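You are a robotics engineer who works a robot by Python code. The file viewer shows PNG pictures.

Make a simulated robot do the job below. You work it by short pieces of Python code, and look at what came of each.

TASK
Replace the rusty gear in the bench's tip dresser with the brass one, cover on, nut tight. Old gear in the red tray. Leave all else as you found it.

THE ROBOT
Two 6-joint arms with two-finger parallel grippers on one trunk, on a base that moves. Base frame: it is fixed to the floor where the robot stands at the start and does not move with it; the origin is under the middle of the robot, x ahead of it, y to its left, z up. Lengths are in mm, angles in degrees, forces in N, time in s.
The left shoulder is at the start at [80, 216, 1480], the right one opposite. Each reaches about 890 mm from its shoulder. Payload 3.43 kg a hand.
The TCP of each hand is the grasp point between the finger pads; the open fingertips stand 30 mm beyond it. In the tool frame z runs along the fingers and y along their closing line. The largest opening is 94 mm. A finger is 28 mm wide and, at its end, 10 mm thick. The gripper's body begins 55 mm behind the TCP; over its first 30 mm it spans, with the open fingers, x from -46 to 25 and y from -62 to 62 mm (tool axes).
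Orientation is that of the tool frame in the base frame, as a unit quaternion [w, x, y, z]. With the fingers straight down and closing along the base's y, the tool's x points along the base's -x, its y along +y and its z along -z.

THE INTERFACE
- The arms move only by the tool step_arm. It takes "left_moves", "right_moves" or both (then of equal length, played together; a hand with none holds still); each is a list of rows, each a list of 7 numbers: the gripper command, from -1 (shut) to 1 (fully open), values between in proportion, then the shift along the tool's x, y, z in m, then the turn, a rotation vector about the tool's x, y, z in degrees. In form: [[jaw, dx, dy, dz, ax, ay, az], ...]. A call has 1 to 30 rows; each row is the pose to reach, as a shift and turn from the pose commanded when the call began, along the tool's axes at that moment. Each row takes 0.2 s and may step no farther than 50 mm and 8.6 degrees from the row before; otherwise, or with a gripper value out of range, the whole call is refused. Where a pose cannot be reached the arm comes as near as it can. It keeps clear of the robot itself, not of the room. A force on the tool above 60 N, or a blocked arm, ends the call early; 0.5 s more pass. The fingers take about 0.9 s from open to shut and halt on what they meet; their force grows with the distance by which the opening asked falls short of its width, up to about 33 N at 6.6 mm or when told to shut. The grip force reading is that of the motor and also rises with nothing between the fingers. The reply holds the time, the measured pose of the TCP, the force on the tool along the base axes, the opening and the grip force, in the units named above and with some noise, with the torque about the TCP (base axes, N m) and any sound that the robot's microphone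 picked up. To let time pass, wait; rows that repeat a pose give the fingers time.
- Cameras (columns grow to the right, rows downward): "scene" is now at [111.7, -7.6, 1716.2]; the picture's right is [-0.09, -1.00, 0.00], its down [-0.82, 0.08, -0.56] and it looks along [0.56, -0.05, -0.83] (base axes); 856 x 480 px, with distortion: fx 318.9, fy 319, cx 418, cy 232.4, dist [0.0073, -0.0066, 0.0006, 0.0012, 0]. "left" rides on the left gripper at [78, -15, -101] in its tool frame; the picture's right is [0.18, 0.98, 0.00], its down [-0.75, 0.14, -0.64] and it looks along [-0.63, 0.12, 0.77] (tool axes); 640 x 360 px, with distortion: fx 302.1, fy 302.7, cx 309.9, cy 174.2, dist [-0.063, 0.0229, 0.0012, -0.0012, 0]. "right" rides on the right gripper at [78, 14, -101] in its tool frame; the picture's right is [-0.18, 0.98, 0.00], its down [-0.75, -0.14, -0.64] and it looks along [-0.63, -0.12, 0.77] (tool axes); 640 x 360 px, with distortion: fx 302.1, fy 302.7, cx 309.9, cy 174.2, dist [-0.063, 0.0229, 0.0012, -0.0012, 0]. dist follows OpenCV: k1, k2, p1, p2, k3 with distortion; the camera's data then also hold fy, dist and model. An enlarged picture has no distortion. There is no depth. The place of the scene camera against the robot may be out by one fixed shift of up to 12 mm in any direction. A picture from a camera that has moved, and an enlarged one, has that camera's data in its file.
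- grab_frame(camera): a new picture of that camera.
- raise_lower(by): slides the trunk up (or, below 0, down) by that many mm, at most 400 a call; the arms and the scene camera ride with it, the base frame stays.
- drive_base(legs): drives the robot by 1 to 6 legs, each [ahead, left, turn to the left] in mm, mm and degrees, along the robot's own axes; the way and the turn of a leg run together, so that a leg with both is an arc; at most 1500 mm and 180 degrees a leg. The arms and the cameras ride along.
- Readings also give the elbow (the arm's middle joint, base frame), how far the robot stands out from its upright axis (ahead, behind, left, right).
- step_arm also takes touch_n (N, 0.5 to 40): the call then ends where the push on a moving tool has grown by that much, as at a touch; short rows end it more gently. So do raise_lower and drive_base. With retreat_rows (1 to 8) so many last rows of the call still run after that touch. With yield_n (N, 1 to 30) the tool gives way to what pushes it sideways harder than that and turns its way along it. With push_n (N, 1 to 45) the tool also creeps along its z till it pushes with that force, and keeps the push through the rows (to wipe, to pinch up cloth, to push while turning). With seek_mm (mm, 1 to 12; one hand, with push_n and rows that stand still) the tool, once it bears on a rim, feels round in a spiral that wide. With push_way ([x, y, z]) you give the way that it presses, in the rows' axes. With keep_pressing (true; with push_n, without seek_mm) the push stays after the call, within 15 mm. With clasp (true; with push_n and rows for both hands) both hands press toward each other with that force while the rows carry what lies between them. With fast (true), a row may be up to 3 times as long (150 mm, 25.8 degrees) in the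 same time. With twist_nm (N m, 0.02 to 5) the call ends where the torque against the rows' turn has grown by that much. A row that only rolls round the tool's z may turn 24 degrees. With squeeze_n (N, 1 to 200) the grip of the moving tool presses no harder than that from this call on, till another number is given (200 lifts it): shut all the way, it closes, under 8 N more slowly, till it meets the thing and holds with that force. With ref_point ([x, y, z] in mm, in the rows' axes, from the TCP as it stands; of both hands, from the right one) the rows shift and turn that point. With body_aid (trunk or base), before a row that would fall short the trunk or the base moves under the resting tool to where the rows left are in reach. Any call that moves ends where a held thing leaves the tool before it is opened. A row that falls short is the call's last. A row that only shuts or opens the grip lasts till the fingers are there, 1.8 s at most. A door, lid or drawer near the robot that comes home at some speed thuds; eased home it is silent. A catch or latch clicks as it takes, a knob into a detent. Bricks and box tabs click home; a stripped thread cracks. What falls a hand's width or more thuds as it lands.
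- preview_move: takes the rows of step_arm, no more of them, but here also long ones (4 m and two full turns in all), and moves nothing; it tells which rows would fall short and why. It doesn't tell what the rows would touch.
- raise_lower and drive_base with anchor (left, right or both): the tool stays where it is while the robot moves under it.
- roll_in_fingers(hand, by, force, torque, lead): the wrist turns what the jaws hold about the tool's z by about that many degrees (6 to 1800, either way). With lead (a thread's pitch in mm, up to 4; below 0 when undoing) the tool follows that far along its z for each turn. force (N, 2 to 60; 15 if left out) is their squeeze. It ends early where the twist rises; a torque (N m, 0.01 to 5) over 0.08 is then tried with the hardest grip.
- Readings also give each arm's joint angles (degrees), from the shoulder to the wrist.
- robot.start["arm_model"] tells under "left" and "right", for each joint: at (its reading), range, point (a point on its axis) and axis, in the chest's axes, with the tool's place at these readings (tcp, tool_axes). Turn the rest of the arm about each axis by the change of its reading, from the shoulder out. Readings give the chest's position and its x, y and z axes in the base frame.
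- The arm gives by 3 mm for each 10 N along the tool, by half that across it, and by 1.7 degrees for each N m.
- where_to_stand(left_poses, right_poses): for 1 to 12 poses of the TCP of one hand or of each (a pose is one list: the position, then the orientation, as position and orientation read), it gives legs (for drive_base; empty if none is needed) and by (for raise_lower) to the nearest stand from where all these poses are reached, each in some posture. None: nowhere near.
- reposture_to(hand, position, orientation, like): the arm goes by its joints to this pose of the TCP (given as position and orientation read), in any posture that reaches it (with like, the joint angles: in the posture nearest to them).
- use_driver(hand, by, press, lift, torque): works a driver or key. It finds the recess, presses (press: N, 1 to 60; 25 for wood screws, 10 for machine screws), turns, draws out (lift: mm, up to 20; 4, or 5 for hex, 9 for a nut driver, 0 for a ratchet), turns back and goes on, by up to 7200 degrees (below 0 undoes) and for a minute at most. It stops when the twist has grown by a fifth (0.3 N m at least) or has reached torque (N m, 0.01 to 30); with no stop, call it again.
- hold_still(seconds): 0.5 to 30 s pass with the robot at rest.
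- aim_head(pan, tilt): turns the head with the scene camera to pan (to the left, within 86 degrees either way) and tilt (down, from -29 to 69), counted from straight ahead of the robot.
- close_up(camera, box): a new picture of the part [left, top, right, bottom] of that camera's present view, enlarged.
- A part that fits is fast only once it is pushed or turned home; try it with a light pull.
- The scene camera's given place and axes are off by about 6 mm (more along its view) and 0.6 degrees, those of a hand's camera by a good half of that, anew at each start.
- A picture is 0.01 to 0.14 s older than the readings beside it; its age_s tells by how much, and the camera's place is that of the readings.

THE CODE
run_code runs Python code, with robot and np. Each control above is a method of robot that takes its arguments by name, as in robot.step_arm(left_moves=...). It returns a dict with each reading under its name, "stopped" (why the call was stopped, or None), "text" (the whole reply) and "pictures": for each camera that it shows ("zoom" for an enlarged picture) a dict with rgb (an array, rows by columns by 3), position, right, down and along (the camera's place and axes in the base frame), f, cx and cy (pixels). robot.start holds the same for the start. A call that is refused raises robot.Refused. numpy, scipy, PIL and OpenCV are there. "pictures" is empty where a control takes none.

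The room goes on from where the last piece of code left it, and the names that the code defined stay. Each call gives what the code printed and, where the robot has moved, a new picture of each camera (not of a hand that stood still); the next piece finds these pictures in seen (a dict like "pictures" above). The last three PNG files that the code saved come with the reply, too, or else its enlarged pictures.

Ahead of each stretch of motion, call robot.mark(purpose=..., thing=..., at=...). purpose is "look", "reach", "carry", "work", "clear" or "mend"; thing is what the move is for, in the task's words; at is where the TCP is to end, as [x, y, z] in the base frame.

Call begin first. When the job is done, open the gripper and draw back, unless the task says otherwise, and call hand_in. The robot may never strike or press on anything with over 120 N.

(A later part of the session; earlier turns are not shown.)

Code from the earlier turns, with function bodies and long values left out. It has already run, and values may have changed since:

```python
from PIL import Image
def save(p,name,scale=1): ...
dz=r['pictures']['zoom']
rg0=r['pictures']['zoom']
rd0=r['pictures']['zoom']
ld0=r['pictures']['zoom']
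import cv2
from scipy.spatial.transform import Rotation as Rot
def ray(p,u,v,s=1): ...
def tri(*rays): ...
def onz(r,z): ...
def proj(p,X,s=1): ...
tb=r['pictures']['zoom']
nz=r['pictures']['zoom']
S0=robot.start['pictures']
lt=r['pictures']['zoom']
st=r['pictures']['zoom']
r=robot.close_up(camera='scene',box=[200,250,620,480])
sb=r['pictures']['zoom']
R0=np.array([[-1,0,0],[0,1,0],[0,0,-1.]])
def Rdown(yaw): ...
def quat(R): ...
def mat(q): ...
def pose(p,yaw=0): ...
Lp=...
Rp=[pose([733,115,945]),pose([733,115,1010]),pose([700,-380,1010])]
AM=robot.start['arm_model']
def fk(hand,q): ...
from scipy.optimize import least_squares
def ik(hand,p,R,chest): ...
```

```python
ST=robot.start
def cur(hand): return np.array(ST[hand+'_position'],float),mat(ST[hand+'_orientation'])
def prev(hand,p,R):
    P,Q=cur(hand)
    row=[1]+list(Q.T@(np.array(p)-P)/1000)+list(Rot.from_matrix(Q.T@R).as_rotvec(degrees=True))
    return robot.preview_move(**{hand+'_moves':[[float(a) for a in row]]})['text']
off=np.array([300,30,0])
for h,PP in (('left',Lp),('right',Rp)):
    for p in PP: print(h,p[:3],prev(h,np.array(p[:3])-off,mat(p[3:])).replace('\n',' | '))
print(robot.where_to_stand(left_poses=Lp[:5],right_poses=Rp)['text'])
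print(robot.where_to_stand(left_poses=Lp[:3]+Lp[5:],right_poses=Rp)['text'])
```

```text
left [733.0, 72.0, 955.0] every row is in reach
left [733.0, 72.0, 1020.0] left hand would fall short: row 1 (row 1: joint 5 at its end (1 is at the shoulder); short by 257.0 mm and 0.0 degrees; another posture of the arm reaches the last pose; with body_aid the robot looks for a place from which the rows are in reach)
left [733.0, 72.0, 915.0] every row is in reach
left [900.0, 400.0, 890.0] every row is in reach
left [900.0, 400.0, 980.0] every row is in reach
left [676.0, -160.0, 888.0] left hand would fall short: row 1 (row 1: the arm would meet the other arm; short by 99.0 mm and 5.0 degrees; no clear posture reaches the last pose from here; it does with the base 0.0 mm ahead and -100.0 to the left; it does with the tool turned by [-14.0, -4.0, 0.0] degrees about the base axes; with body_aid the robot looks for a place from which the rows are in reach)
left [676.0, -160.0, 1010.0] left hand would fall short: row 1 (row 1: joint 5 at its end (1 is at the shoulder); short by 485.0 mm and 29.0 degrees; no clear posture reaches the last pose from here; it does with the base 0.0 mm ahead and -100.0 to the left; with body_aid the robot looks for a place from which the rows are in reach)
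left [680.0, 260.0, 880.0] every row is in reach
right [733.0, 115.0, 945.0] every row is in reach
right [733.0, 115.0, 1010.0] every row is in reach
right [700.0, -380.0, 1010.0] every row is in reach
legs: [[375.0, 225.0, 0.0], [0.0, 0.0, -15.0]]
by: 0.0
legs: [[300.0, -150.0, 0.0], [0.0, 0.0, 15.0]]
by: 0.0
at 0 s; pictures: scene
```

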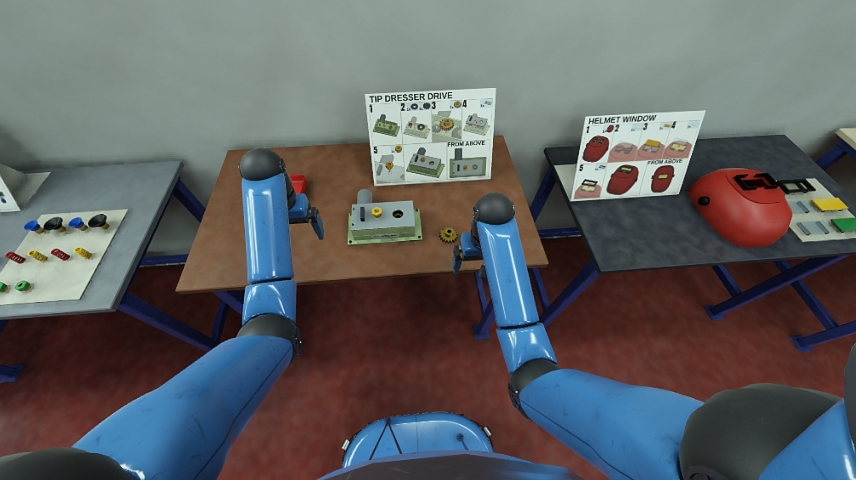

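```python
def row_to(hand,p,R,jaw=1):
    P,Q=cur(hand)
    return [float(a) for a in [jaw]+list(Q.T@(np.array(p)-P)/1000)+list(Rot.from_matrix(Q.T@R).as_rotvec(degrees=True))]
for off in (np.array([300,30,0]),np.array([300,0,0])):
  for ry in (-330,-380,-430):
    L=[row_to('left',np.array(p)-off,Rdown(y)) for p,y in (([820,200,1020],0),([733,72,1000],0),([676,-160,1000],-30),([676,-160,888],-30))]
    Rr=[row_to('right',np.array([720,ry,1000])-off,Rdown(0))]*4
    print(off,ry,robot.preview_move(left_moves=L,right_moves=Rr)['text'])
  print(prev('left',np.array([895,390,890])-off,R0))
```

```text
[300  30   0] -330 every row is in reach
[300  30   0] -380 every row is in reach
[300  30   0] -430 every row is in reach
every row is in reach
[300   0   0] -330 every row is in reach
[300   0   0] -380 every row is in reach
[300   0   0] -430 every row is in reach
every row is in reach
at 0 s; pictures: scene
```

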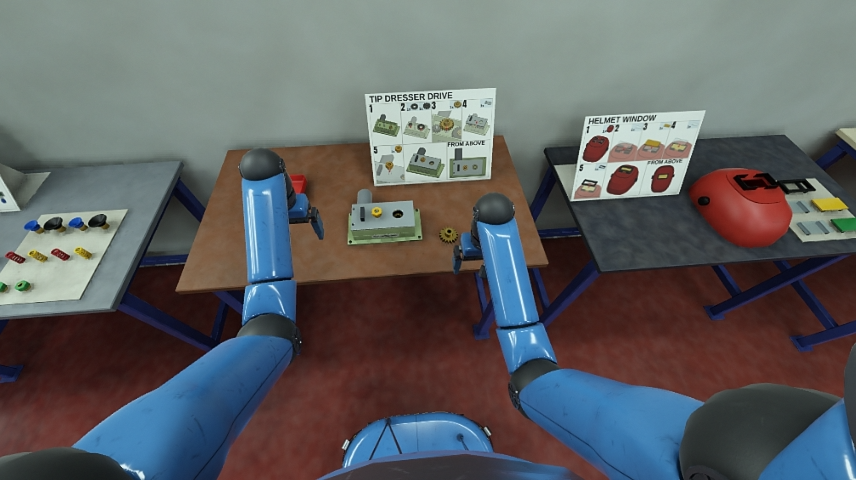

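```python
robot.mark(purpose='reach',thing='tip dresser',at=[884,272,1074])
ST=robot.drive_base(legs=[[300,15,0]])
print(ST['text'])
```

```text
time_s: 3.6
left_position: [891.3, 269.5, 1076.3]
left_orientation: [0.001, 0.002, 1.0, 0.0]
left_contact_force: [-1.0, -0.5, 0.0]
left_torque: [0.01, 0.04, 0.03]
left_opening: 93.7
left_gripper_force: 0.2
left_joint angles: [4.8, 28.0, 0.0, 87.3, 0.0, -115.2, -4.8]
left_elbow: [589.5, 244.9, 1178.0]
right_position: [797.7, -165.4, 1012.7]
right_orientation: [0.001, 0.0, 1.0, 0.0]
right_contact_force: [0.6, 0.1, -0.3]
right_torque: [-0.01, 0.0, -0.03]
right_opening: 94.0
right_gripper_force: 0.0
right_joint angles: [-5.2, 11.1, 0.0, 101.2, -0.1, -112.2, 5.1]
right_elbow: [491.5, -191.4, 1133.7]
trunk travel left (down, up): [-812.0, 28.0]
robot x, y, heading: [307.3, 14.2, -0.2]
stands out: [630.0, 374.0, 319.0, 312.0]
chest position: [306.1, 14.1, 1480.5]
chest axes: [[1.0, -0.003, 0.0006], [0.003, 1.0, 0.0003], [-0.0006, -0.0003, 1.0]]
head pan, tilt: [-5.4, 55.6]
at 4 s; pictures: scene, right, left
```

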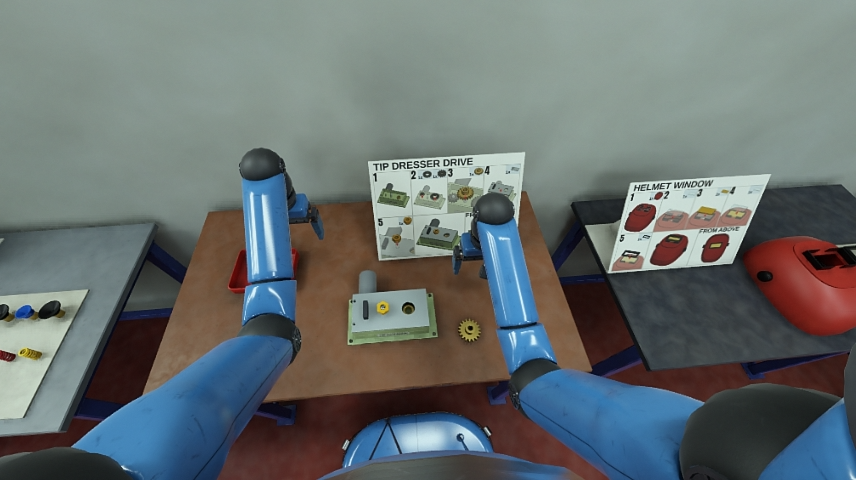

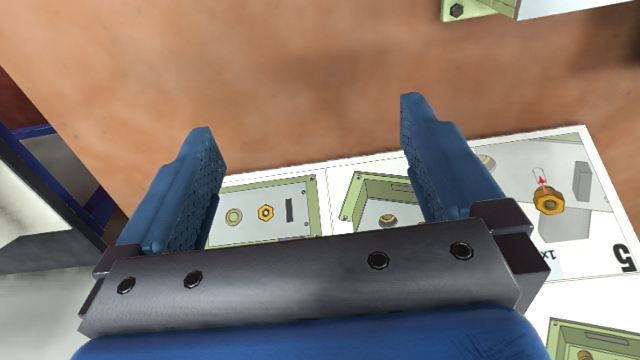

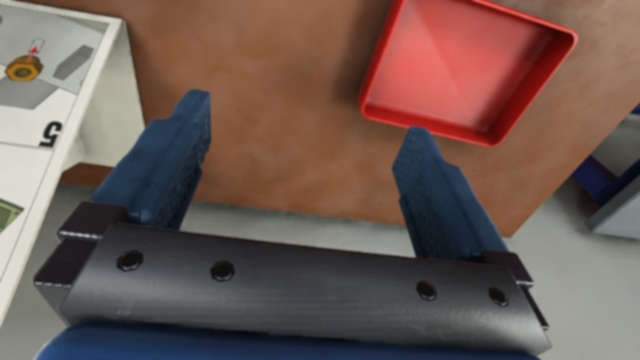

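```python
S1=dict(seen)
r=robot.close_up(camera='scene',box=[340,272,490,356]); dz1=r['pictures']['zoom']; save(dz1,'a.png',1.5)
r=robot.close_up(camera='scene',box=[345,290,405,324]); nz1=r['pictures']['zoom']; save(nz1,'b.png',1.5)
r=robot.close_up(camera='right',box=[490,140,620,230]); save(r['pictures']['zoom'],'c.png',2)
print(dz1['position'],nz1['position'],S1['scene']['position'])
```

```text
[ 416.9    6.  1716.3] [ 416.9    6.  1716.3] [ 416.9    6.  1716.3]
at 4 s; pictures: a.png, b.png, c.png
```

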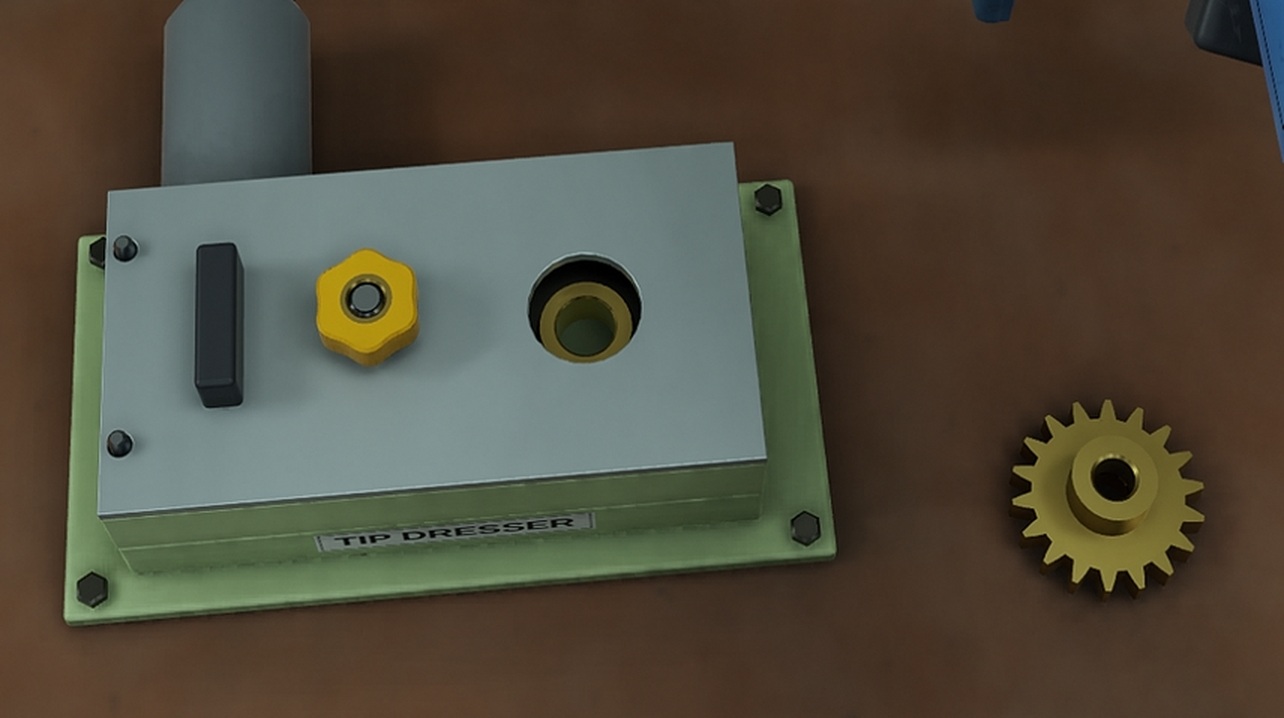

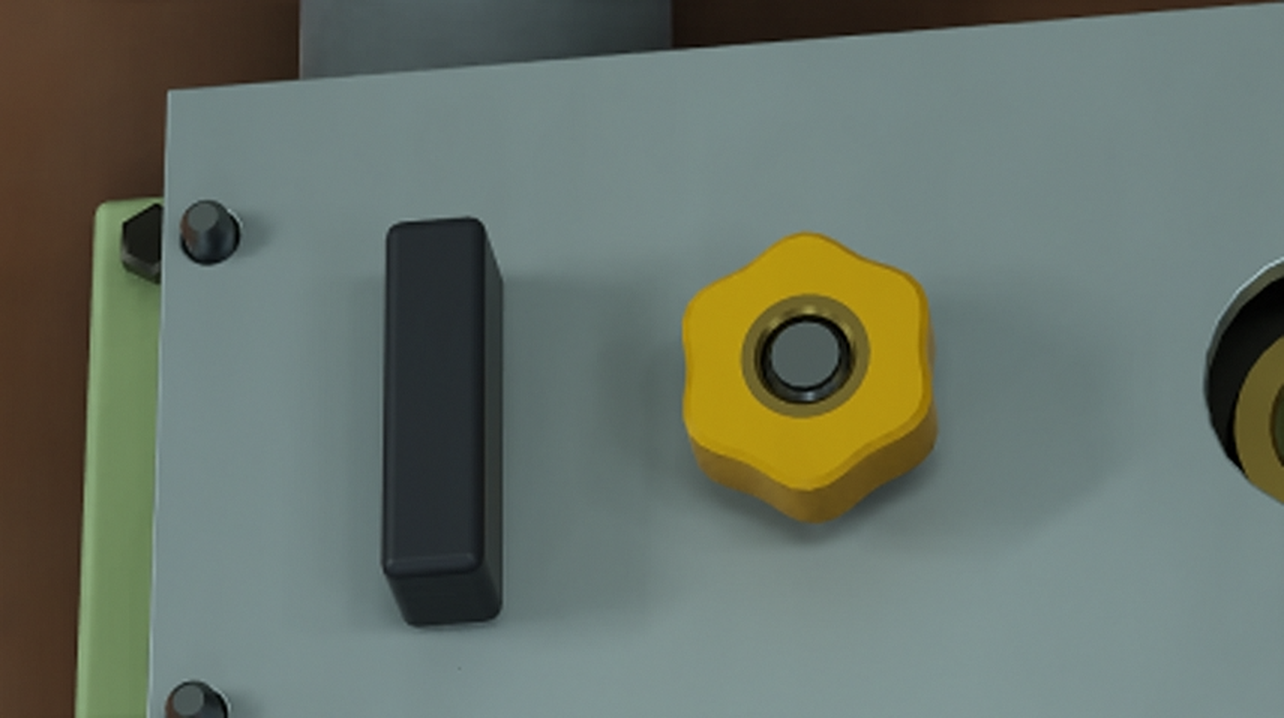

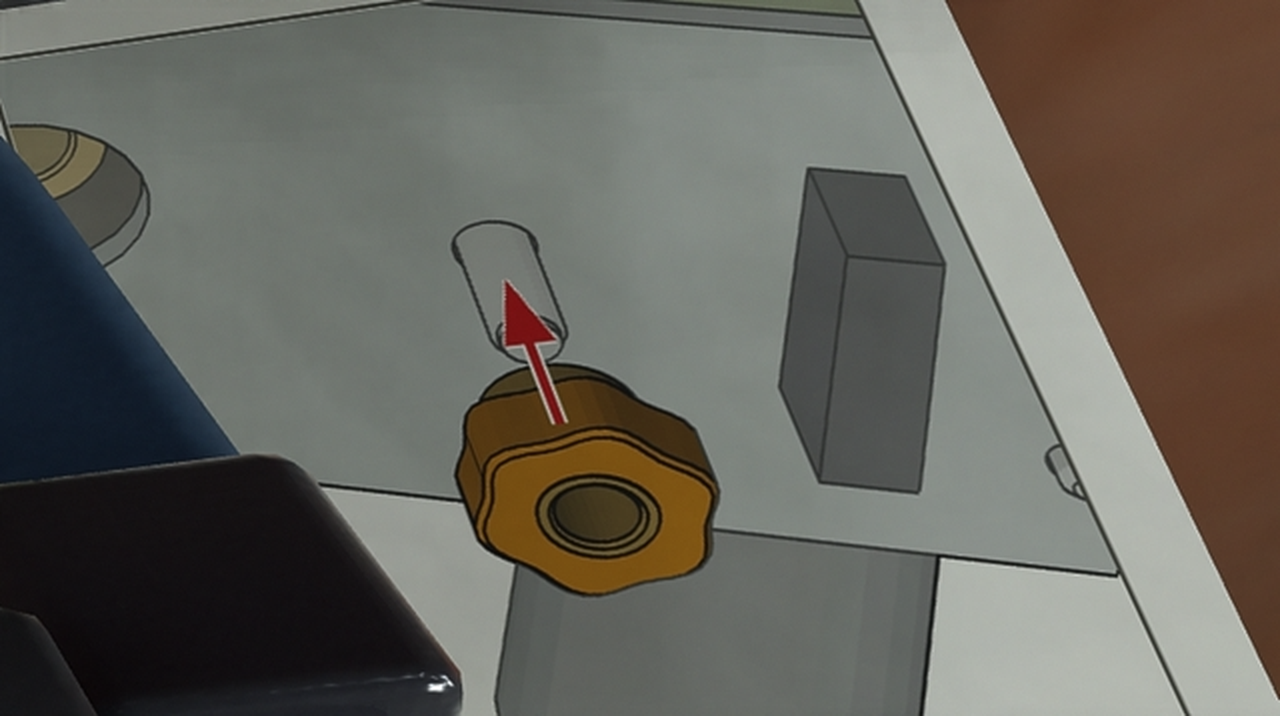

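```python
OBS=[]  # (cam, shot id, pic, name, u, v, s)
def add(cam,shot,p,s,**kw):
    for n,(u,v) in kw.items(): OBS.append((cam,shot,p,n,u,v,s))
add('scene','s0',dz,1.5,stud=(386,275),gear=(1038,460),cFR=(731,411),cBR=(710,184),cFL=(154,450),cBL=(164,218),bFR=(770,510),bFL=(149,552),bBR=(746,270),pFL=(126,580),pFR=(798,537),hole=(577.5,302.5),pinB=(177,251),pinF=(171,390))
add('scene','s1',dz1,1.5,stud=(366,297),gear=(1114.5,477),cFR=(766,458),cBR=(733,142),cFL=(98,514),cBL=(108,191),bFR=(805,526),bFL=(92,588),bBR=(768,198),pFL=(65,621),pFR=(836,555),hole=(585,307),pinB=(123,243),pinF=(117,438))
add('scene','s0',nz,1.5,hBL=(376,259),hBR=(459,254),hFL=(371,496),hFR=(456,492),hbot=(432,578),nut=(731,345))
add('scene','s1',nz1,1.5,hBL=(386,224),hBR=(484,217),hFL=(382,570),hFR=(482,564),hbot=(453,625),nut=(806,356))
add('left','l0',ld0,2,stud=(507,470),cFR=(4,195),cBR=(188,497),bFR=(119,80),bFL=(921,211),pFL=(956,182),pFR=(84,44),hole=(303,388))
add('right','r0',rd0,2,stud=(1024,534))
add('right','r0',rg0,2,gear=(662,498))
add('right','r1',S1['right'],1,bBR=(457,11),cBR=(517,20))
LEVEL=[['cFR','cBR','cFL','cBL','hole'],['bFR','bFL','bBR'],['pFL','pFR'],['hBL','hBR','hFL','hFR'],['pinB','pinF']]
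CAMS=['scene','left','right']; CERR={c:np.zeros(6) for c in CAMS}
def corr(p,e,e2=np.zeros(6)):
    A=np.stack([p['right'],p['down'],p['along']],1)
    q=dict(p); q['position']=p['position']+A@e[:3]+e2[:3]
    B=Rot.from_rotvec(np.radians(e2[3:])).as_matrix()@A@Rot.from_rotvec(np.radians(e[3:])).as_matrix()
    q['right'],q['down'],q['along']=B.T
    return q
EXTRA=[]
def bundle(verbose=True):
    global PT,SERR
    names=sorted({o[3] for o in OBS}); shots=sorted({o[1] for o in OBS})
    X0=[]
    for n in names:
        rs=[ray(o[2],o[4],o[5],o[6]) for o in OBS if o[3]==n]
        X0.append(tri(*rs)[0] if len({o[1] for o in OBS if o[3]==n})>1 else onz(rs[0],915))
    x0=np.r_[np.zeros(18+6*len(shots)),np.ravel(X0)]
    def un(x): return dict(zip(CAMS,x[:18].reshape(3,6))),dict(zip(shots,x[18:18+6*len(shots)].reshape(-1,6))),dict(zip(names,x[18+6*len(shots):].reshape(-1,3)))
    def f(x):
        C,S,X=un(x); res=[]; cache={}
        for c,sh,p,n,u,v,s in OBS:
            if id(p) not in cache: cache[id(p)]=corr(p,C[c],S[sh])
            res+=list((proj(cache[id(p)],X[n],s)-[u,v])/s/0.8)
        res+=list(C['scene']/[7,7,9,.5,.5,.5])+list(C['left']/[2.5,2.5,3,.3,.3,.3])+list(C['right']/[2.5,2.5,3,.3,.3,.3])
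        for sh in shots: res+=list(S[sh]/([1.5,1.5,.6,.08,.08,.12] if sh[1:]=='0' else [.3,.3,.3,.06,.06,.06]))
        for g in LEVEL:
            zs=np.array([X[n][2] for n in g if n in X]); res+=list((zs-zs.mean())/.15)
        for e in EXTRA: res+=list(e(C,X))
        return np.array(res)
    s=least_squares(f,x0,loss='soft_l1',x_scale='jac',max_nfev=40)
    C,SERR,PT=un(s.x); CERR.update(C)
    cov=np.linalg.pinv(s.jac.T@s.jac); sd=un(np.sqrt(np.diag(cov)))
    if verbose:
        print('cost',s.cost,len(s.fun))
        for c in CAMS: print(c,C[c],sd[0][c])
        for n in names: print(n,PT[n],sd[2][n])
        for i,o in enumerate(OBS):
            if np.abs(s.fun[2*i:2*i+2]).max()>2.5: print('big',o[1],o[3],s.fun[2*i:2*i+2])
bundle()
```

```text
cost 19.2745211705085 168
scene [-0.95 -0.16  4.35  0.07 -0.12 -0.5 ] [5.82 3.77 4.7  0.19 0.28 0.26]
left [-6.09 -3.23 -1.4   0.04 -0.31  0.31] [6.36 3.46 3.18 0.24 0.36 0.27]
right [-10.35  -1.66  -6.05  -0.09   0.18  -0.16] [6.42 2.79 4.14 0.28 0.31 0.25]
bBR [778.91 -60.13 872.47] [3.53 6.38 4.03]
bFL [671.22 157.53 872.48] [3.46 6.31 4.04]
bFR [670.72 -59.79 872.48] [3.4  6.25 4.03]
cBL [775.   146.34 928.06] [3.54 6.34 3.81]
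cBR [774.6  -46.84 928.06] [3.44 6.29 3.81]
cFL [675.19 146.43 928.05] [3.4  6.22 3.81]
cFR [675.03 -46.4  928.05] [3.33 6.17 3.8 ]
gear [ 672.19 -153.7   890.11] [3.53 6.27 3.91]
hBL [746.36 116.22 947.6 ] [3.44 6.22 3.86]
hBR [746.25 104.52 947.6 ] [3.43 6.22 3.86]
hFL [703.75 116.22 947.66] [3.39 6.17 3.86]
hFR [703.47 104.6  947.66] [3.38 6.16 3.86]
hbot [703.12 110.42 929.07] [3.4 6.2 3.9]
hole [725.07   2.7  928.07] [3.37 6.2  3.81]
nut [724.56  66.23 949.97] [3.39 6.17 3.85]
pFL [663.54 166.3  867.01] [3.48 6.33 4.11]
pFR [662.87 -68.85 867.03] [3.42 6.26 4.1 ]
pinB [755.16 140.34 933.56] [3.55 6.28 4.04]
pinF [695.19 140.58 933.56] [3.45 6.21 4.04]
stud [725.29  66.39 949.64] [3.37 6.18 3.71]
at 4 s; pictures: none, as the robot has not moved
```

```python
from PIL import ImageDraw
def overlay(p,name,pts,s=2,cam=None,gain=1.0,lines=()):
    a=np.clip(255*(p['rgb']/255.)**(1/gain),0,255).astype(np.uint8)
    im=Image.fromarray(a); im=im.resize((int(im.width*s),int(im.height*s)),Image.LANCZOS); d=ImageDraw.Draw(im)
    q=corr(p,CERR[cam]) if cam else p
    for X in pts:
        u,v=proj(q,X,s); d.line([u-5,v,u+5,v],fill=(255,0,0)); d.line([u,v-5,u,v+5],fill=(255,0,0))
    for L in lines:
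        d.line([tuple(a) for a in proj(q,np.array(L),s)],fill=(0,255,255))
    im.save(name)
FZ={}
for h,box in (('left',[150,75,470,255]),('right',[150,75,470,255])):
    r=robot.close_up(camera=h,box=box); p=r['pictures']['zoom']; FZ[h]=p
    P,Q=cur(h); w=ST[h+'_opening']/2
    overlay(p,h+'.png',[P+Q@[x,y,z] for x in (-14,0,14) for y in (-w,w) for z in (30,0,-30)],gain=1.8)
    print(h,Q.T@(p['position']-P),r.keys())
```

```text
left [ 77.44 -15.51 -99.16] dict_keys(['stopped', 'text', '1.95 times; it has an f, cx and cy of its own', 'pictures'])
right [  77.7    15.3  -100.96] dict_keys(['stopped', 'text', '1.95 times; it has an f, cx and cy of its own', 'pictures'])
at 4 s; pictures: left.png, right.png
```

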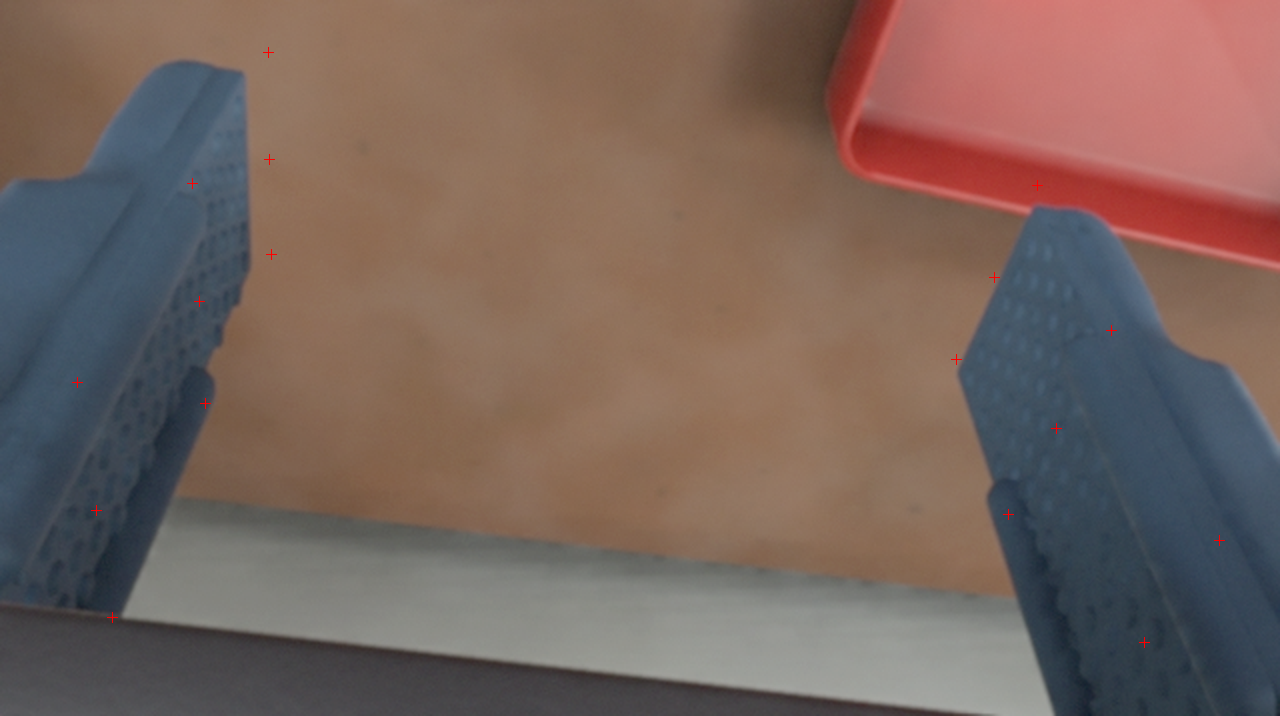

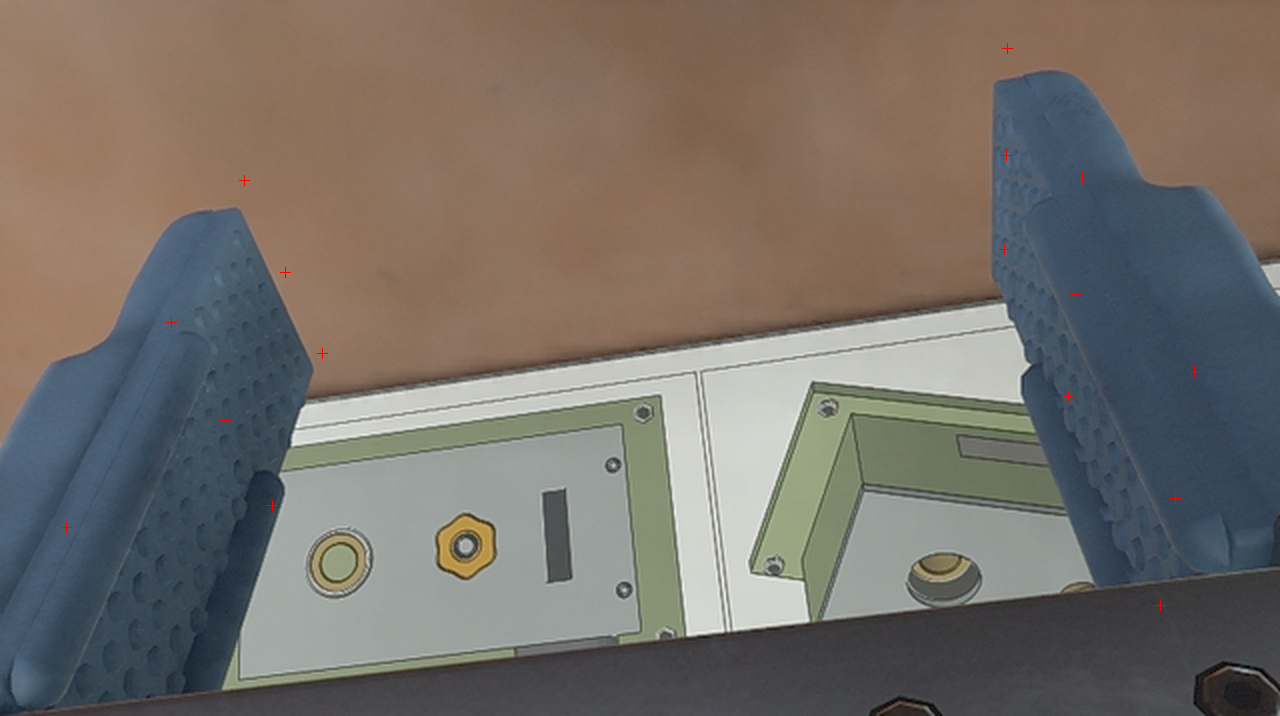

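```python
from scipy.interpolate import PchipInterpolator
# nominal camera mounts in the tool frame
MOUNT={}
def orth(A): U,_,V=np.linalg.svd(A); return U@V
MLOG={'left':[],'right':[]}
def logmount(h,st,p):
    P,Q=np.array(st[h+'_position']),mat(st[h+'_orientation'])
    MLOG[h].append((Q.T@(p['position']-P),Q.T@np.stack([p['right'],p['down'],p['along']],1)))
    MOUNT[h]=(np.array({'left':[77.8,-14.6,-100.8],'right':[78.2,14.3,-101]}[h]),orth(np.mean([m[1] for m in MLOG[h][:2]],0)))
for h in ('left','right'):
    logmount(h,robot.start,S0[h]); logmount(h,ST,S1[h]); print([m[0] for m in MLOG[h]])
def tool_from_cam(h,p):
    A=orth(np.stack([p['right'],p['down'],p['along']],1)); Q=A@MOUNT[h][1].T
    return p['position']-Q@MOUNT[h][0],Q
def intool(h,p):
    q=dict(p); q['position']=MOUNT[h][0]; q['right'],q['down'],q['along']=MOUNT[h][1].T; return q
FING={'left':[([14,-46.85,30],(244,71)),([-14,-46.85,30],(250,268)),([14,46.85,30],(1035,207)),([-14,46.85,30],(958,374))],
      'right':[([14,-47,30],(238,208)),([-14,-47,30],(313,371)),([14,47,30],(995,81)),([-14,47,30],(993,273))]}
def fing(C,X):
    out=[]
    for h in FING:
        q=corr(intool(h,FZ[h]),C[h])
        for Xt,uv in FING[h]: out+=list((proj(q,Xt,2)-uv)/np.array([5,12]))
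    return out
EXTRA[:]=[fing]
OBS[:]=[o for o in OBS if o[1]!='r1']
bundle()
for uv in ((457,11),(517,20)): print(onz(ray(corr(S1['right'],CERR['right']),*uv),PT['bBR'][2] if uv[0]==457 else PT['cBR'][2]))
q=corr(nz1,CERR['scene']); c=onz(ray(q,806,356,1.5),PT['nut'][2])
for uv in ((806,233),(921,287),(924,423),(806,490),(688,431),(688,300)):
    d=onz(ray(q,*uv,1.5),PT['nut'][2]-1)-c; print(np.hypot(*d[:2]),np.degrees(np.arctan2(d[1],d[0])))
```

```text
[array([  76.7 ,  -15.1 , -100.35]), array([ 77.44, -15.51, -99.16])]
[array([  79.87,   13.66, -100.99]), array([  77.7 ,   15.3 , -100.96])]
cost 48.96314941930052 174
scene [ 0.03  0.53  2.63 -0.02 -0.02 -0.03] [6.19 3.64 4.66 0.22 0.34 0.29]
left [ 1.27 -2.78  2.18  0.06 -0.53  0.49] [1.5  1.09 2.01 0.25 0.45 0.41]
right [ 1.99 -2.91 -1.79 -0.18  0.1  -0.23] [0.93 1.25 1.18 0.35 0.3  0.27]
bBR [776.54 -61.49 870.8 ] [3.98 7.4  3.28]
bFL [670.84 157.57 870.81] [3.06 7.28 3.28]
bFR [668.24 -60.23 870.78] [3.47 7.2  3.27]
cBL [774.96 145.47 926.02] [3.43 7.36 2.81]
cBR [772.56 -48.42 926.01] [3.76 7.24 2.82]
cFL [674.92 146.36 926.02] [2.96 7.17 2.81]
cFR [673.08 -47.16 926.  ] [3.31 7.07 2.81]
gear [ 665.16 -152.89  894.87] [5.79 7.21 5.42]
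hBL [744.23 114.89 948.84] [3.29 7.17 2.93]
hBR [744.   103.2  948.84] [3.3  7.16 2.93]
hFL [701.64 115.24 948.89] [3.09 7.09 2.93]
hFR [701.25 103.62 948.88] [3.11 7.08 2.93]
hbot [701.2  109.6  929.73] [3.14 7.12 3.06]
hole [723.37   1.72 926.02] [3.39 7.13 2.8 ]
nut [722.42  65.17 950.25] [3.26 7.09 2.93]
pFL [662.6  166.44 866.13] [3.05 7.29 3.48]
pFR [659.32 -69.14 866.17] [3.58 7.21 3.48]
pinB [752.7  138.85 935.67] [3.44 7.25 3.38]
pinF [692.87 139.57 935.67] [3.15 7.14 3.38]
stud [724.42  65.44 947.27] [3.16 7.12 2.44]
big s1 gear [-0.39  4.47]
big l0 pFR [-2.45 -3.83]
[782.82 -49.61 870.8 ]
[778.28 -36.36 926.01]
15.816196881431052 -1.5893849416295003
15.840879776899037 -60.96401424260997
16.310228402617284 -124.29418835855984
16.029630182906935 177.75313755545042
16.06804787408283 117.84297974851026
16.344842099668803 57.75217750913845
at 4 s; pictures: none, as the robot has not moved
```

```python
add('right','r1',S1['right'],1,bBR=(457,11),cBR=(517,20))
def bundle(verbose=True,only=None):
    global PT,SERR
    names=sorted({o[3] for o in OBS}); shots=sorted({o[1] for o in OBS})+['odo']
    X0=[]
    for n in names:
        rs=[ray(o[2],o[4],o[5],o[6]) for o in OBS if o[3]==n]
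        X0.append(PT[n] if n in PT else (tri(*rs)[0] if len({o[1] for o in OBS if o[3]==n})>1 else onz(rs[0],915)))
    X0=np.ravel(X0); k=18+6*len(shots)
    def un(x,add=1): return dict(zip(CAMS,x[:18].reshape(3,6))),dict(zip(shots,x[18:k].reshape(-1,6))),dict(zip(names,(x[k:]+add*X0).reshape(-1,3)))
    def f(x):
        C,S,X=un(x); res=[]; cache={}
        for c,sh,p,n,u,v,s in OBS:
            if id(p) not in cache: cache[id(p)]=corr(p,C[c],S[sh]+(S['odo'] if sh[1:]=='0' else 0))
            res+=list((proj(cache[id(p)],X[n],s)-[u,v])/s/0.8)
        res+=list(C['scene']/[7,7,9,.5,.5,.5])+list(C['left']/[2.5,2.5,3,.3,.3,.3])+list(C['right']/[2.5,2.5,3,.3,.3,.3])
        for sh in shots: res+=list(S[sh]/([3,3,.01,.001,.001,.001] if sh=='odo' else [.6,.6,.6,.1,.1,.1]))
        for g in LEVEL:
            zs=np.array([X[n][2] for n in g if n in X]); res+=list((zs-zs.mean())/.15)
        for e in EXTRA: res+=list(e(C,X))
        return np.array(res)
    x=np.zeros(k+len(X0))
    for it in range(4):
        r0=f(x); J=np.stack([(f(x+1e-3*e)-r0)/1e-3 for e in np.eye(len(x))],1); x=x-np.linalg.lstsq(J,r0,rcond=None)[0]
    r0=f(x); C,SERR,PT=un(x); CERR.update(C)
    sd=un(np.sqrt(np.diag(np.linalg.pinv(J.T@J))),0)
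    if verbose:
        print('chi2',r0@r0,len(r0)-len(x),'odo',SERR['odo'][:3])
        for c in CAMS: print(c,C[c],sd[0][c])
        for n in names:
            if not only or n in only: print(n,PT[n],sd[2][n])
        for i,o in enumerate(OBS):
            if np.abs(r0[2*i:2*i+2]).max()>2.5: print('big',o[1],o[3],r0[2*i:2*i+2])
bundle()
```

```text
chi2 36.68225261215093 76 odo [-0.09  1.23  0.  ]
scene [-8.14  1.27 11.58  0.13 -0.43 -0.58] [3.81 2.92 2.49 0.19 0.23 0.19]
left [ 0.4  -3.36  4.69 -0.04 -0.    0.28] [0.68 0.89 0.86 0.22 0.22 0.18]
right [ 1.81 -2.74 -0.72 -0.02  0.2  -0.15] [0.73 0.98 0.91 0.24 0.23 0.18]
bBR [783.75 -48.11 866.8 ] [1.3  1.11 1.93]
bFL [675.54 169.06 866.82] [1.34 1.48 1.93]
bFR [675.57 -48.15 866.81] [1.19 1.23 1.93]
cBL [779.28 158.13 922.51] [1.37 1.41 1.67]
cBR [779.29 -34.99 922.51] [1.19 1.13 1.67]
cFL [679.41 157.79 922.49] [1.27 1.48 1.67]
cFR [679.72 -34.94 922.49] [1.12 1.22 1.66]
gear [ 677.55 -142.04  883.89] [1.53 1.21 2.07]
hBL [750.59 127.79 942.13] [1.29 1.35 1.78]
hBR [750.51 116.09 942.14] [1.28 1.33 1.78]
hFL [707.99 127.61 942.21] [1.25 1.39 1.78]
hFR [707.73 115.98 942.21] [1.23 1.37 1.78]
hbot [707.39 121.88 923.62] [1.27 1.37 1.89]
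hole [729.63  14.27 922.52] [1.16 1.2  1.66]
nut [728.93  77.71 944.47] [1.24 1.29 1.83]
pFL [667.84 177.86 861.31] [1.37 1.52 2.  ]
pFR [667.91 -57.21 861.32] [1.2  1.24 1.99]
pinB [759.33 151.99 928.2 ] [1.52 1.43 2.14]
pinF [699.33 151.97 928.2 ] [1.42 1.47 2.14]
stud [729.51  77.87 944.45] [1.2  1.28 1.51]
at 4 s; pictures: none, as the robot has not moved
```

```python
CMD={h:list(tool_from_cam(h,S1[h]))+[1.0] for h in ('left','right')}   # my record of the commanded pose and jaw
def jaw(mm): return float(np.clip(mm/47-1,-1,1))
def yaw_of(Q): return np.degrees(np.arctan2(-Q[1,0],-Q[0,0]))
def path(h,wps,R=None,j=None,n=None,step=30,jspan=(0,1),rspan=(0,1),ease=True):
    P,Q,j0=CMD[h]; R=Q if R is None else R; j=j0 if j is None else j
    W=np.array([P]+[np.array(w,float) for w in wps]); s=np.r_[0,np.cumsum(np.maximum(np.linalg.norm(np.diff(W,axis=0),axis=1),1e-3))]
    rv=Rot.from_matrix(Q.T@R).as_rotvec(degrees=True)
    if n is None: n=int(max(2,np.ceil(s[-1]/step*1.4),np.ceil(np.linalg.norm(rv)/5.5/(rspan[1]-rspan[0]))))
    F=PchipInterpolator(s/s[-1],W); t=np.arange(1,n+1)/n
    if ease: t=0.25*t+0.75*(3*t*t-2*t**3)
    cl=lambda u,sp: float(np.clip((u-sp[0])/(sp[1]-sp[0]),0,1))
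    return [(F(u),Q@Rot.from_rotvec(rv*cl(u,rspan),degrees=True).as_matrix(),j0+(j-j0)*cl(u,jspan)) for u in t]
def rows(h,poses):
    P,Q,_=CMD[h]
    return [[float(a) for a in [j]+list(Q.T@(p-P)/1000)+list(Rot.from_matrix(Q.T@R).as_rotvec(degrees=True))] for p,R,j in poses]
def show(hs=('left','right')):
    print('t',ST['time_s'],'stopped:',ST['stopped'],'chest',ST['chest position'])
    for h in hs:
        Q=mat(ST[h+'_orientation'])
        print(h,ST[h+'_position'],'cmd',CMD[h][0],'yaw %.1f'%yaw_of(Q),'z',np.round(Q[:,2]*57.3,2)[:2],'F',ST[h+'_contact_force'],'T',ST[h+'_torque'],'open',ST[h+'_opening'],'grip',ST[h+'_gripper_force'],'q',ST[h+'_joint angles'])
    known=set(robot.start.keys())
    for k in ST:
        if k not in known: print('  ',k,':',ST[k])
def go(left=None,right=None,check=True,**kw):
    global ST
    pl={h:p for h,p in (('left',left),('right',right)) if p}
    n=max(len(p) for p in pl.values()); pl={h:p+[p[-1]]*(n-len(p)) for h,p in pl.items()}
    a={h+'_moves':rows(h,p) for h,p in pl.items()}
    if check:
        t=robot.preview_move(**a)['text']
        if 'every row is in reach' not in t: raise RuntimeError(t)
    ST=robot.step_arm(**a,**kw)
    for h,p in pl.items():
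        CMD[h]=list(p[-1]) if not ST['stopped'] else [cur(h)[0],p[-1][1] if np.allclose(p[-1][1],CMD[h][1]) else cur(h)[1],p[-1][2]]
    show(tuple(pl))
    return ST['stopped']
print(CMD)
robot.mark(purpose='reach',thing='nut',at=[729.4,77.8,992])
go(left=path('left',[[830,190,1046],[755,98,1012],[729.4,77.8,992]],R=Rdown(-2),j=jaw(44)))
```

```text
{'left': [array([ 891.6 ,  268.63, 1074.61]), array([[-1.,  0.,  0.],
       [ 0.,  1., -0.],
       [-0., -0., -1.]]), 1.0], 'right': [array([ 798.19, -164.37, 1012.64]), array([[-1., -0.,  0.],
       [-0.,  1., -0.],
       [-0., -0., -1.]]), 1.0]}
Traceback (most recent call last):
  File "code15", line 39, in <module>
    go(left=path('left',[[830,190,1046],[755,98,1012],[729.4,77.8,992]],R=Rdown(-2),j=jaw(44)))
    ~~^^^^^^^^^^^^^^^^^^^^^^^^^^^^^^^^^^^^^^^^^^^^^^^^^^^^^^^^^^^^^^^^^^^^^^^^^^^^^^^^^^^^^^^^^
  File "code15", line 31, in go
    if 'every row is in reach' not in t: raise RuntimeError(t)
                                         ^^^^^^^^^^^^^^^^^^^^^
RuntimeError: left hand would fall short: row 3, 4, 5, 6 (row 3: joint 5 at its end (1 is at the shoulder); short by 20.0 mm and 0.0 degrees; another posture of the arm reaches the last pose; with body_aid the robot looks for a place from which the rows are in reach)
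at 4 s; pictures: scene
```

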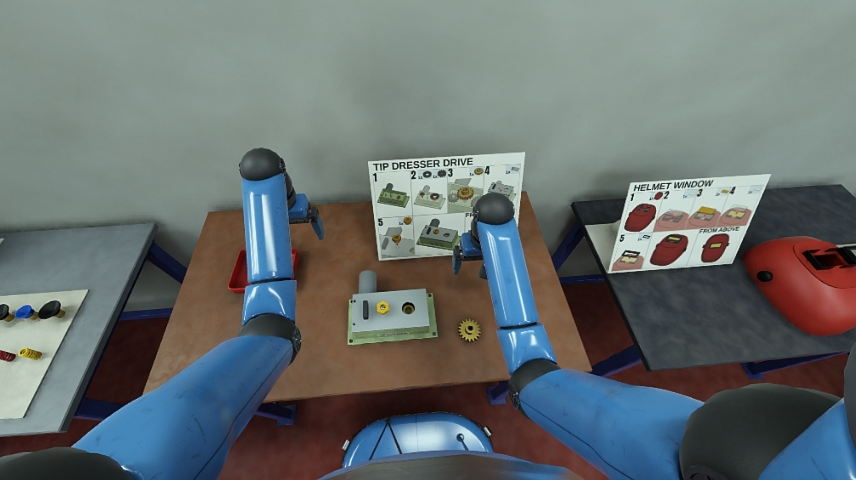

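```python
robot.mark(purpose='reach',thing='nut',at=[729.4,77.8,992])
go(left=path('left',[[830,196,1028],[760,112,1002],[729.4,77.8,992]],R=Rdown(-2),j=jaw(44)))
def zoom(cam,X=None,w=160,box=None,name='a.png',s=2,gain=1.0,pts=(),lines=()):
    if box is None:
        p=robot.grab_frame(camera=cam)['pictures'][cam]; H,W=p['rgb'].shape[:2]
        u,v=proj(corr(p,CERR[cam]),X); h=w*H/W
        l=int(np.clip(u-w/2,0,W-w)); t=int(np.clip(v-h/2,0,H-h)); box=[l,t,int(l+w),int(t+h)]
    p=robot.close_up(camera=cam,box=box)['pictures']['zoom']
    overlay(p,name,pts,s=s,cam=cam,gain=gain,lines=lines); return p
l2=zoom('left',PT['nut'],w=130,pts=[PT['nut']])
l2w=zoom('left',box=[80,0,500,236],name='b.png',gain=1.3)
print(tool_from_cam('left',l2))
```

```text
t 6.6 stopped: None chest [306.8, 14.6, 1479.0]
left [729.5, 80.0, 991.9] cmd [729.4  77.8 992. ] yaw -1.8 z [0.35 0.22] F [-0.5, 0.4, -0.7] T [-0.01, -0.02, 0.01] open 44.2 grip 0.0 q [-23.6, 4.1, 0.0, 106.3, -0.2, -110.2, 21.8]
   left joints allow a turn about the tool's z of : [190.0, -150.0]
(array([730.7 ,  79.22, 991.68]), array([[-1.  ,  0.03,  0.  ],
       [ 0.03,  1.  ,  0.  ],
       [-0.  ,  0.  , -1.  ]]))
at 7 s; pictures: scene, left, a.png, b.png
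```

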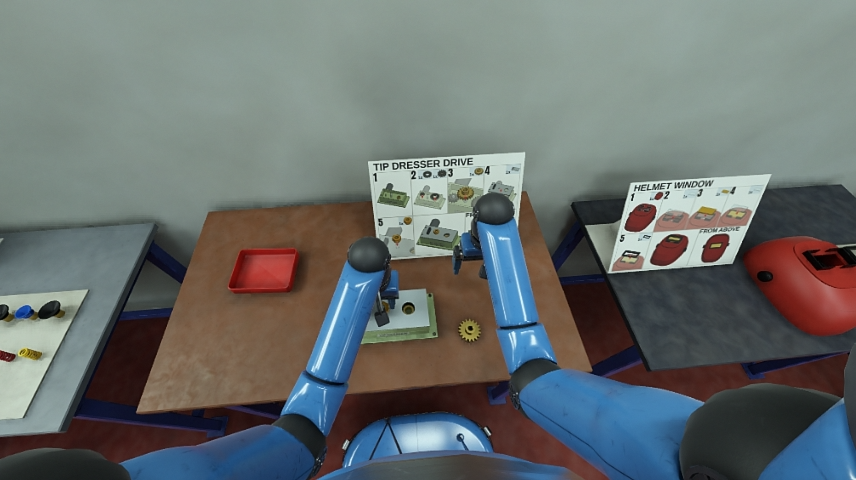

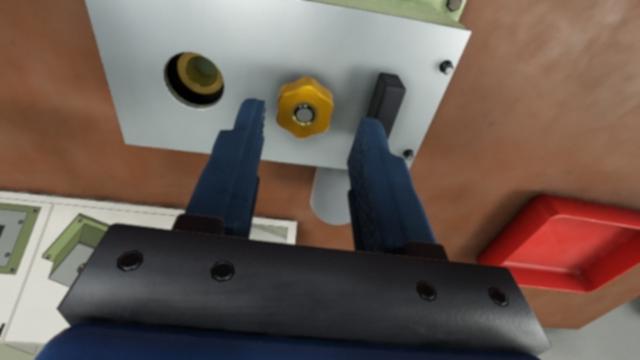

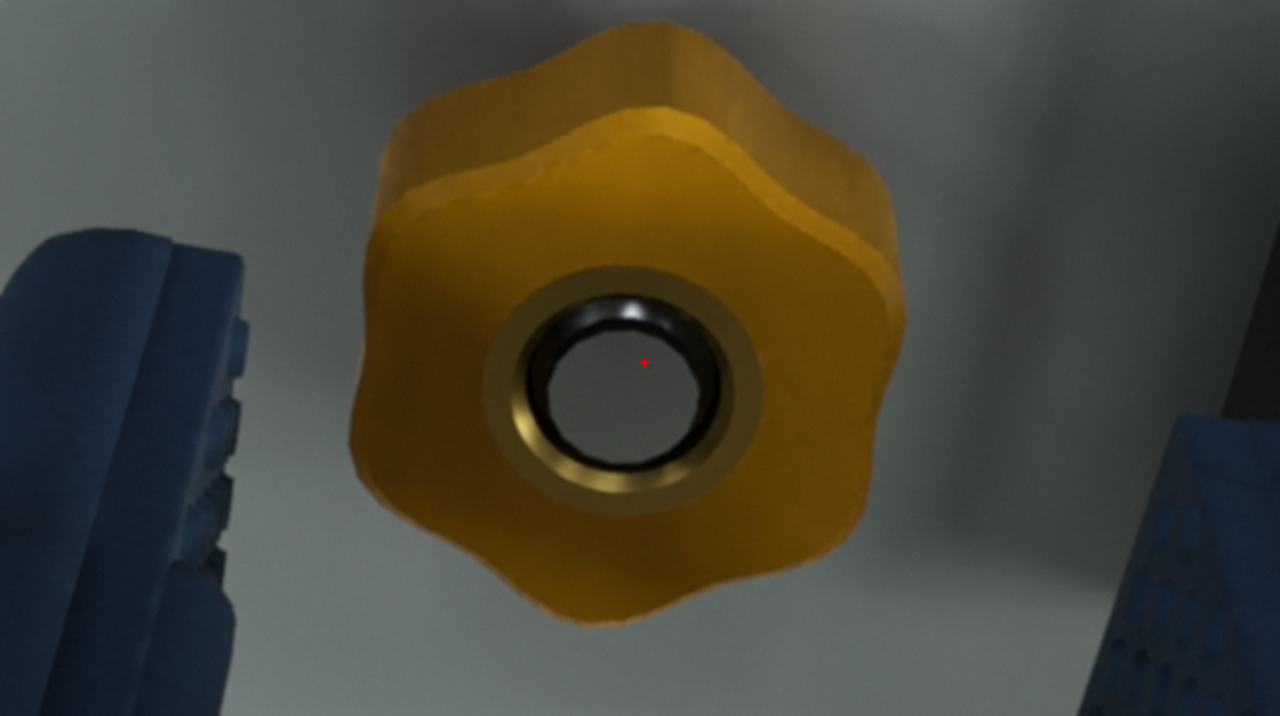

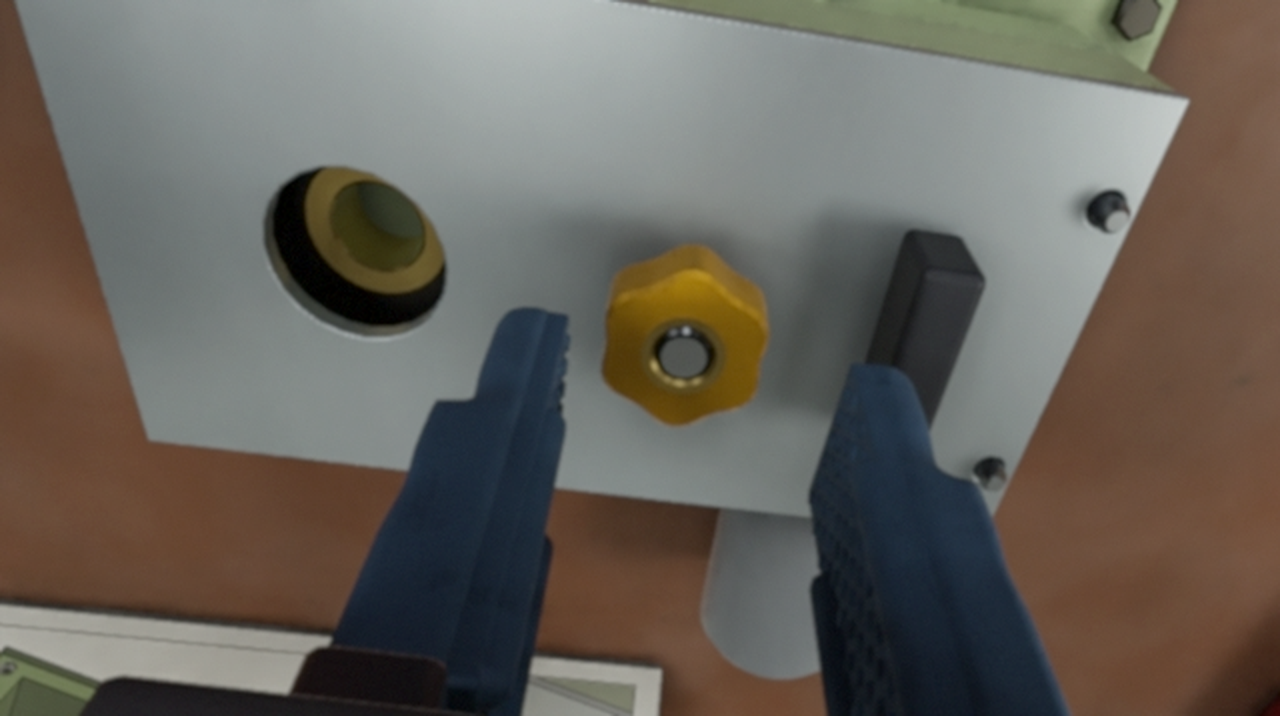

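```python
add('left','l2',l2,2,nut=(623,389),stud=(623,397))
add('left','l2',l2w,2,cFL=(1189,99),cBR=(149,440),hole=(355,254),bFL=(1137,17),pinF=(1116,221),pinB=(996,481),hFR=(922,270),hFL=(984,277),hbot=(935,232))
FING2=[('left',l2w,[14,-22.1,30],(568,316)),('left',l2w,[14,22.1,30],(852,364)),('left',l2w,[-14,22.1,30],(810,497))]
def fing2(C,X):
    out=[]
    for h,p,Xt,uv in FING2: out+=list((proj(corr(intool(h,p),C[h]),Xt,2)-uv)/np.array([4,8]))
    return out
EXTRA[:]=[fing,fing2]
bundle()
def tool_shot(h,p,sh): return tool_from_cam(h,corr(p,np.zeros(6),SERR[sh]))
P,Q=tool_shot('left',l2,'l2'); print('tool',P,'nut in tool',Q.T@(PT['nut']-P),SERR['l2'])
q=corr(l2,CERR['left'],SERR['l2']); c=PT['nut']
for uv in ((655,106),(903,290),(858,530),(600,626),(354,466),(385,212)):
    d=onz(ray(q,*uv,2),c[2]-1)-c; print(np.hypot(*d[:2]),np.degrees(np.arctan2(d[1],d[0])))
for a,b in (((482,385),(764,393)),((527,383),(721,387)),((548,396),(699,398))): print(np.linalg.norm(onz(ray(q,*a,2),c[2])-onz(ray(q,*b,2),c[2])))
tr=zoom('scene',box=[215,235,325,300],name='a.png',s=1.5)
```

```text
chi2 58.06529886608586 104 odo [0.56 0.79 0.  ]
scene [-7.48 -0.5  13.08  0.05 -0.44 -0.54] [3.13 2.61 2.29 0.17 0.21 0.18]
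left [ 0.43 -4.07  4.73 -0.15 -0.03  0.25] [0.47 0.68 0.78 0.19 0.16 0.16]
right [ 1.87 -2.7  -0.41 -0.04  0.17 -0.11] [0.71 0.96 0.84 0.23 0.22 0.17]
bBR [784.18 -48.68 867.15] [1.03 0.72 1.27]
bFL [676.35 168.23 867.16] [0.9  0.84 1.26]
bFR [676.22 -48.72 867.16] [0.87 0.75 1.26]
cBL [779.89 157.17 922.94] [0.99 0.81 1.09]
cBR [779.74 -35.66 922.96] [0.91 0.65 1.08]
cFL [680.27 156.99 922.94] [0.82 0.8  1.08]
cFR [680.35 -35.52 922.92] [0.82 0.7  1.08]
gear [ 678.2  -142.51  884.11] [1.34 0.82 1.74]
hBL [751.73 127.01 941.71] [0.87 0.69 1.15]
hBR [751.64 115.32 941.72] [0.86 0.67 1.15]
hFL [709.14 126.78 941.77] [0.81 0.7  1.15]
hFR [708.95 115.23 941.79] [0.8  0.68 1.15]
hbot [708.53 121.14 923.38] [0.84 0.69 1.26]
hole [729.91  13.55 922.96] [0.81 0.62 1.08]
nut [729.99  76.99 944.27] [0.86 0.61 1.26]
pFL [668.68 177.04 861.66] [0.96 0.87 1.35]
pFR [668.57 -57.76 861.68] [0.9  0.78 1.35]
pinB [759.9  151.14 928.46] [0.99 0.79 1.27]
pinF [700.27 151.18 928.46] [0.85 0.79 1.26]
stud [730.29  77.06 944.65] [0.82 0.61 1.14]
tool [730.41  79.53 991.61] nut in tool [ 0.54 -2.66 47.34] [-0.26  0.22 -0.06  0.02  0.01  0.04]
15.737836595498871 -178.07264373532988
15.905856561156957 118.08889246316866
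16.29328212239404 62.583767593329966
16.093106211336856 3.1053169009007684
15.964809821135082 -61.811879608798186
15.774380779491509 -120.02647631948969
15.294208076151577
10.509579355452596
8.203900251242054
at 7 s; pictures: a.png
```

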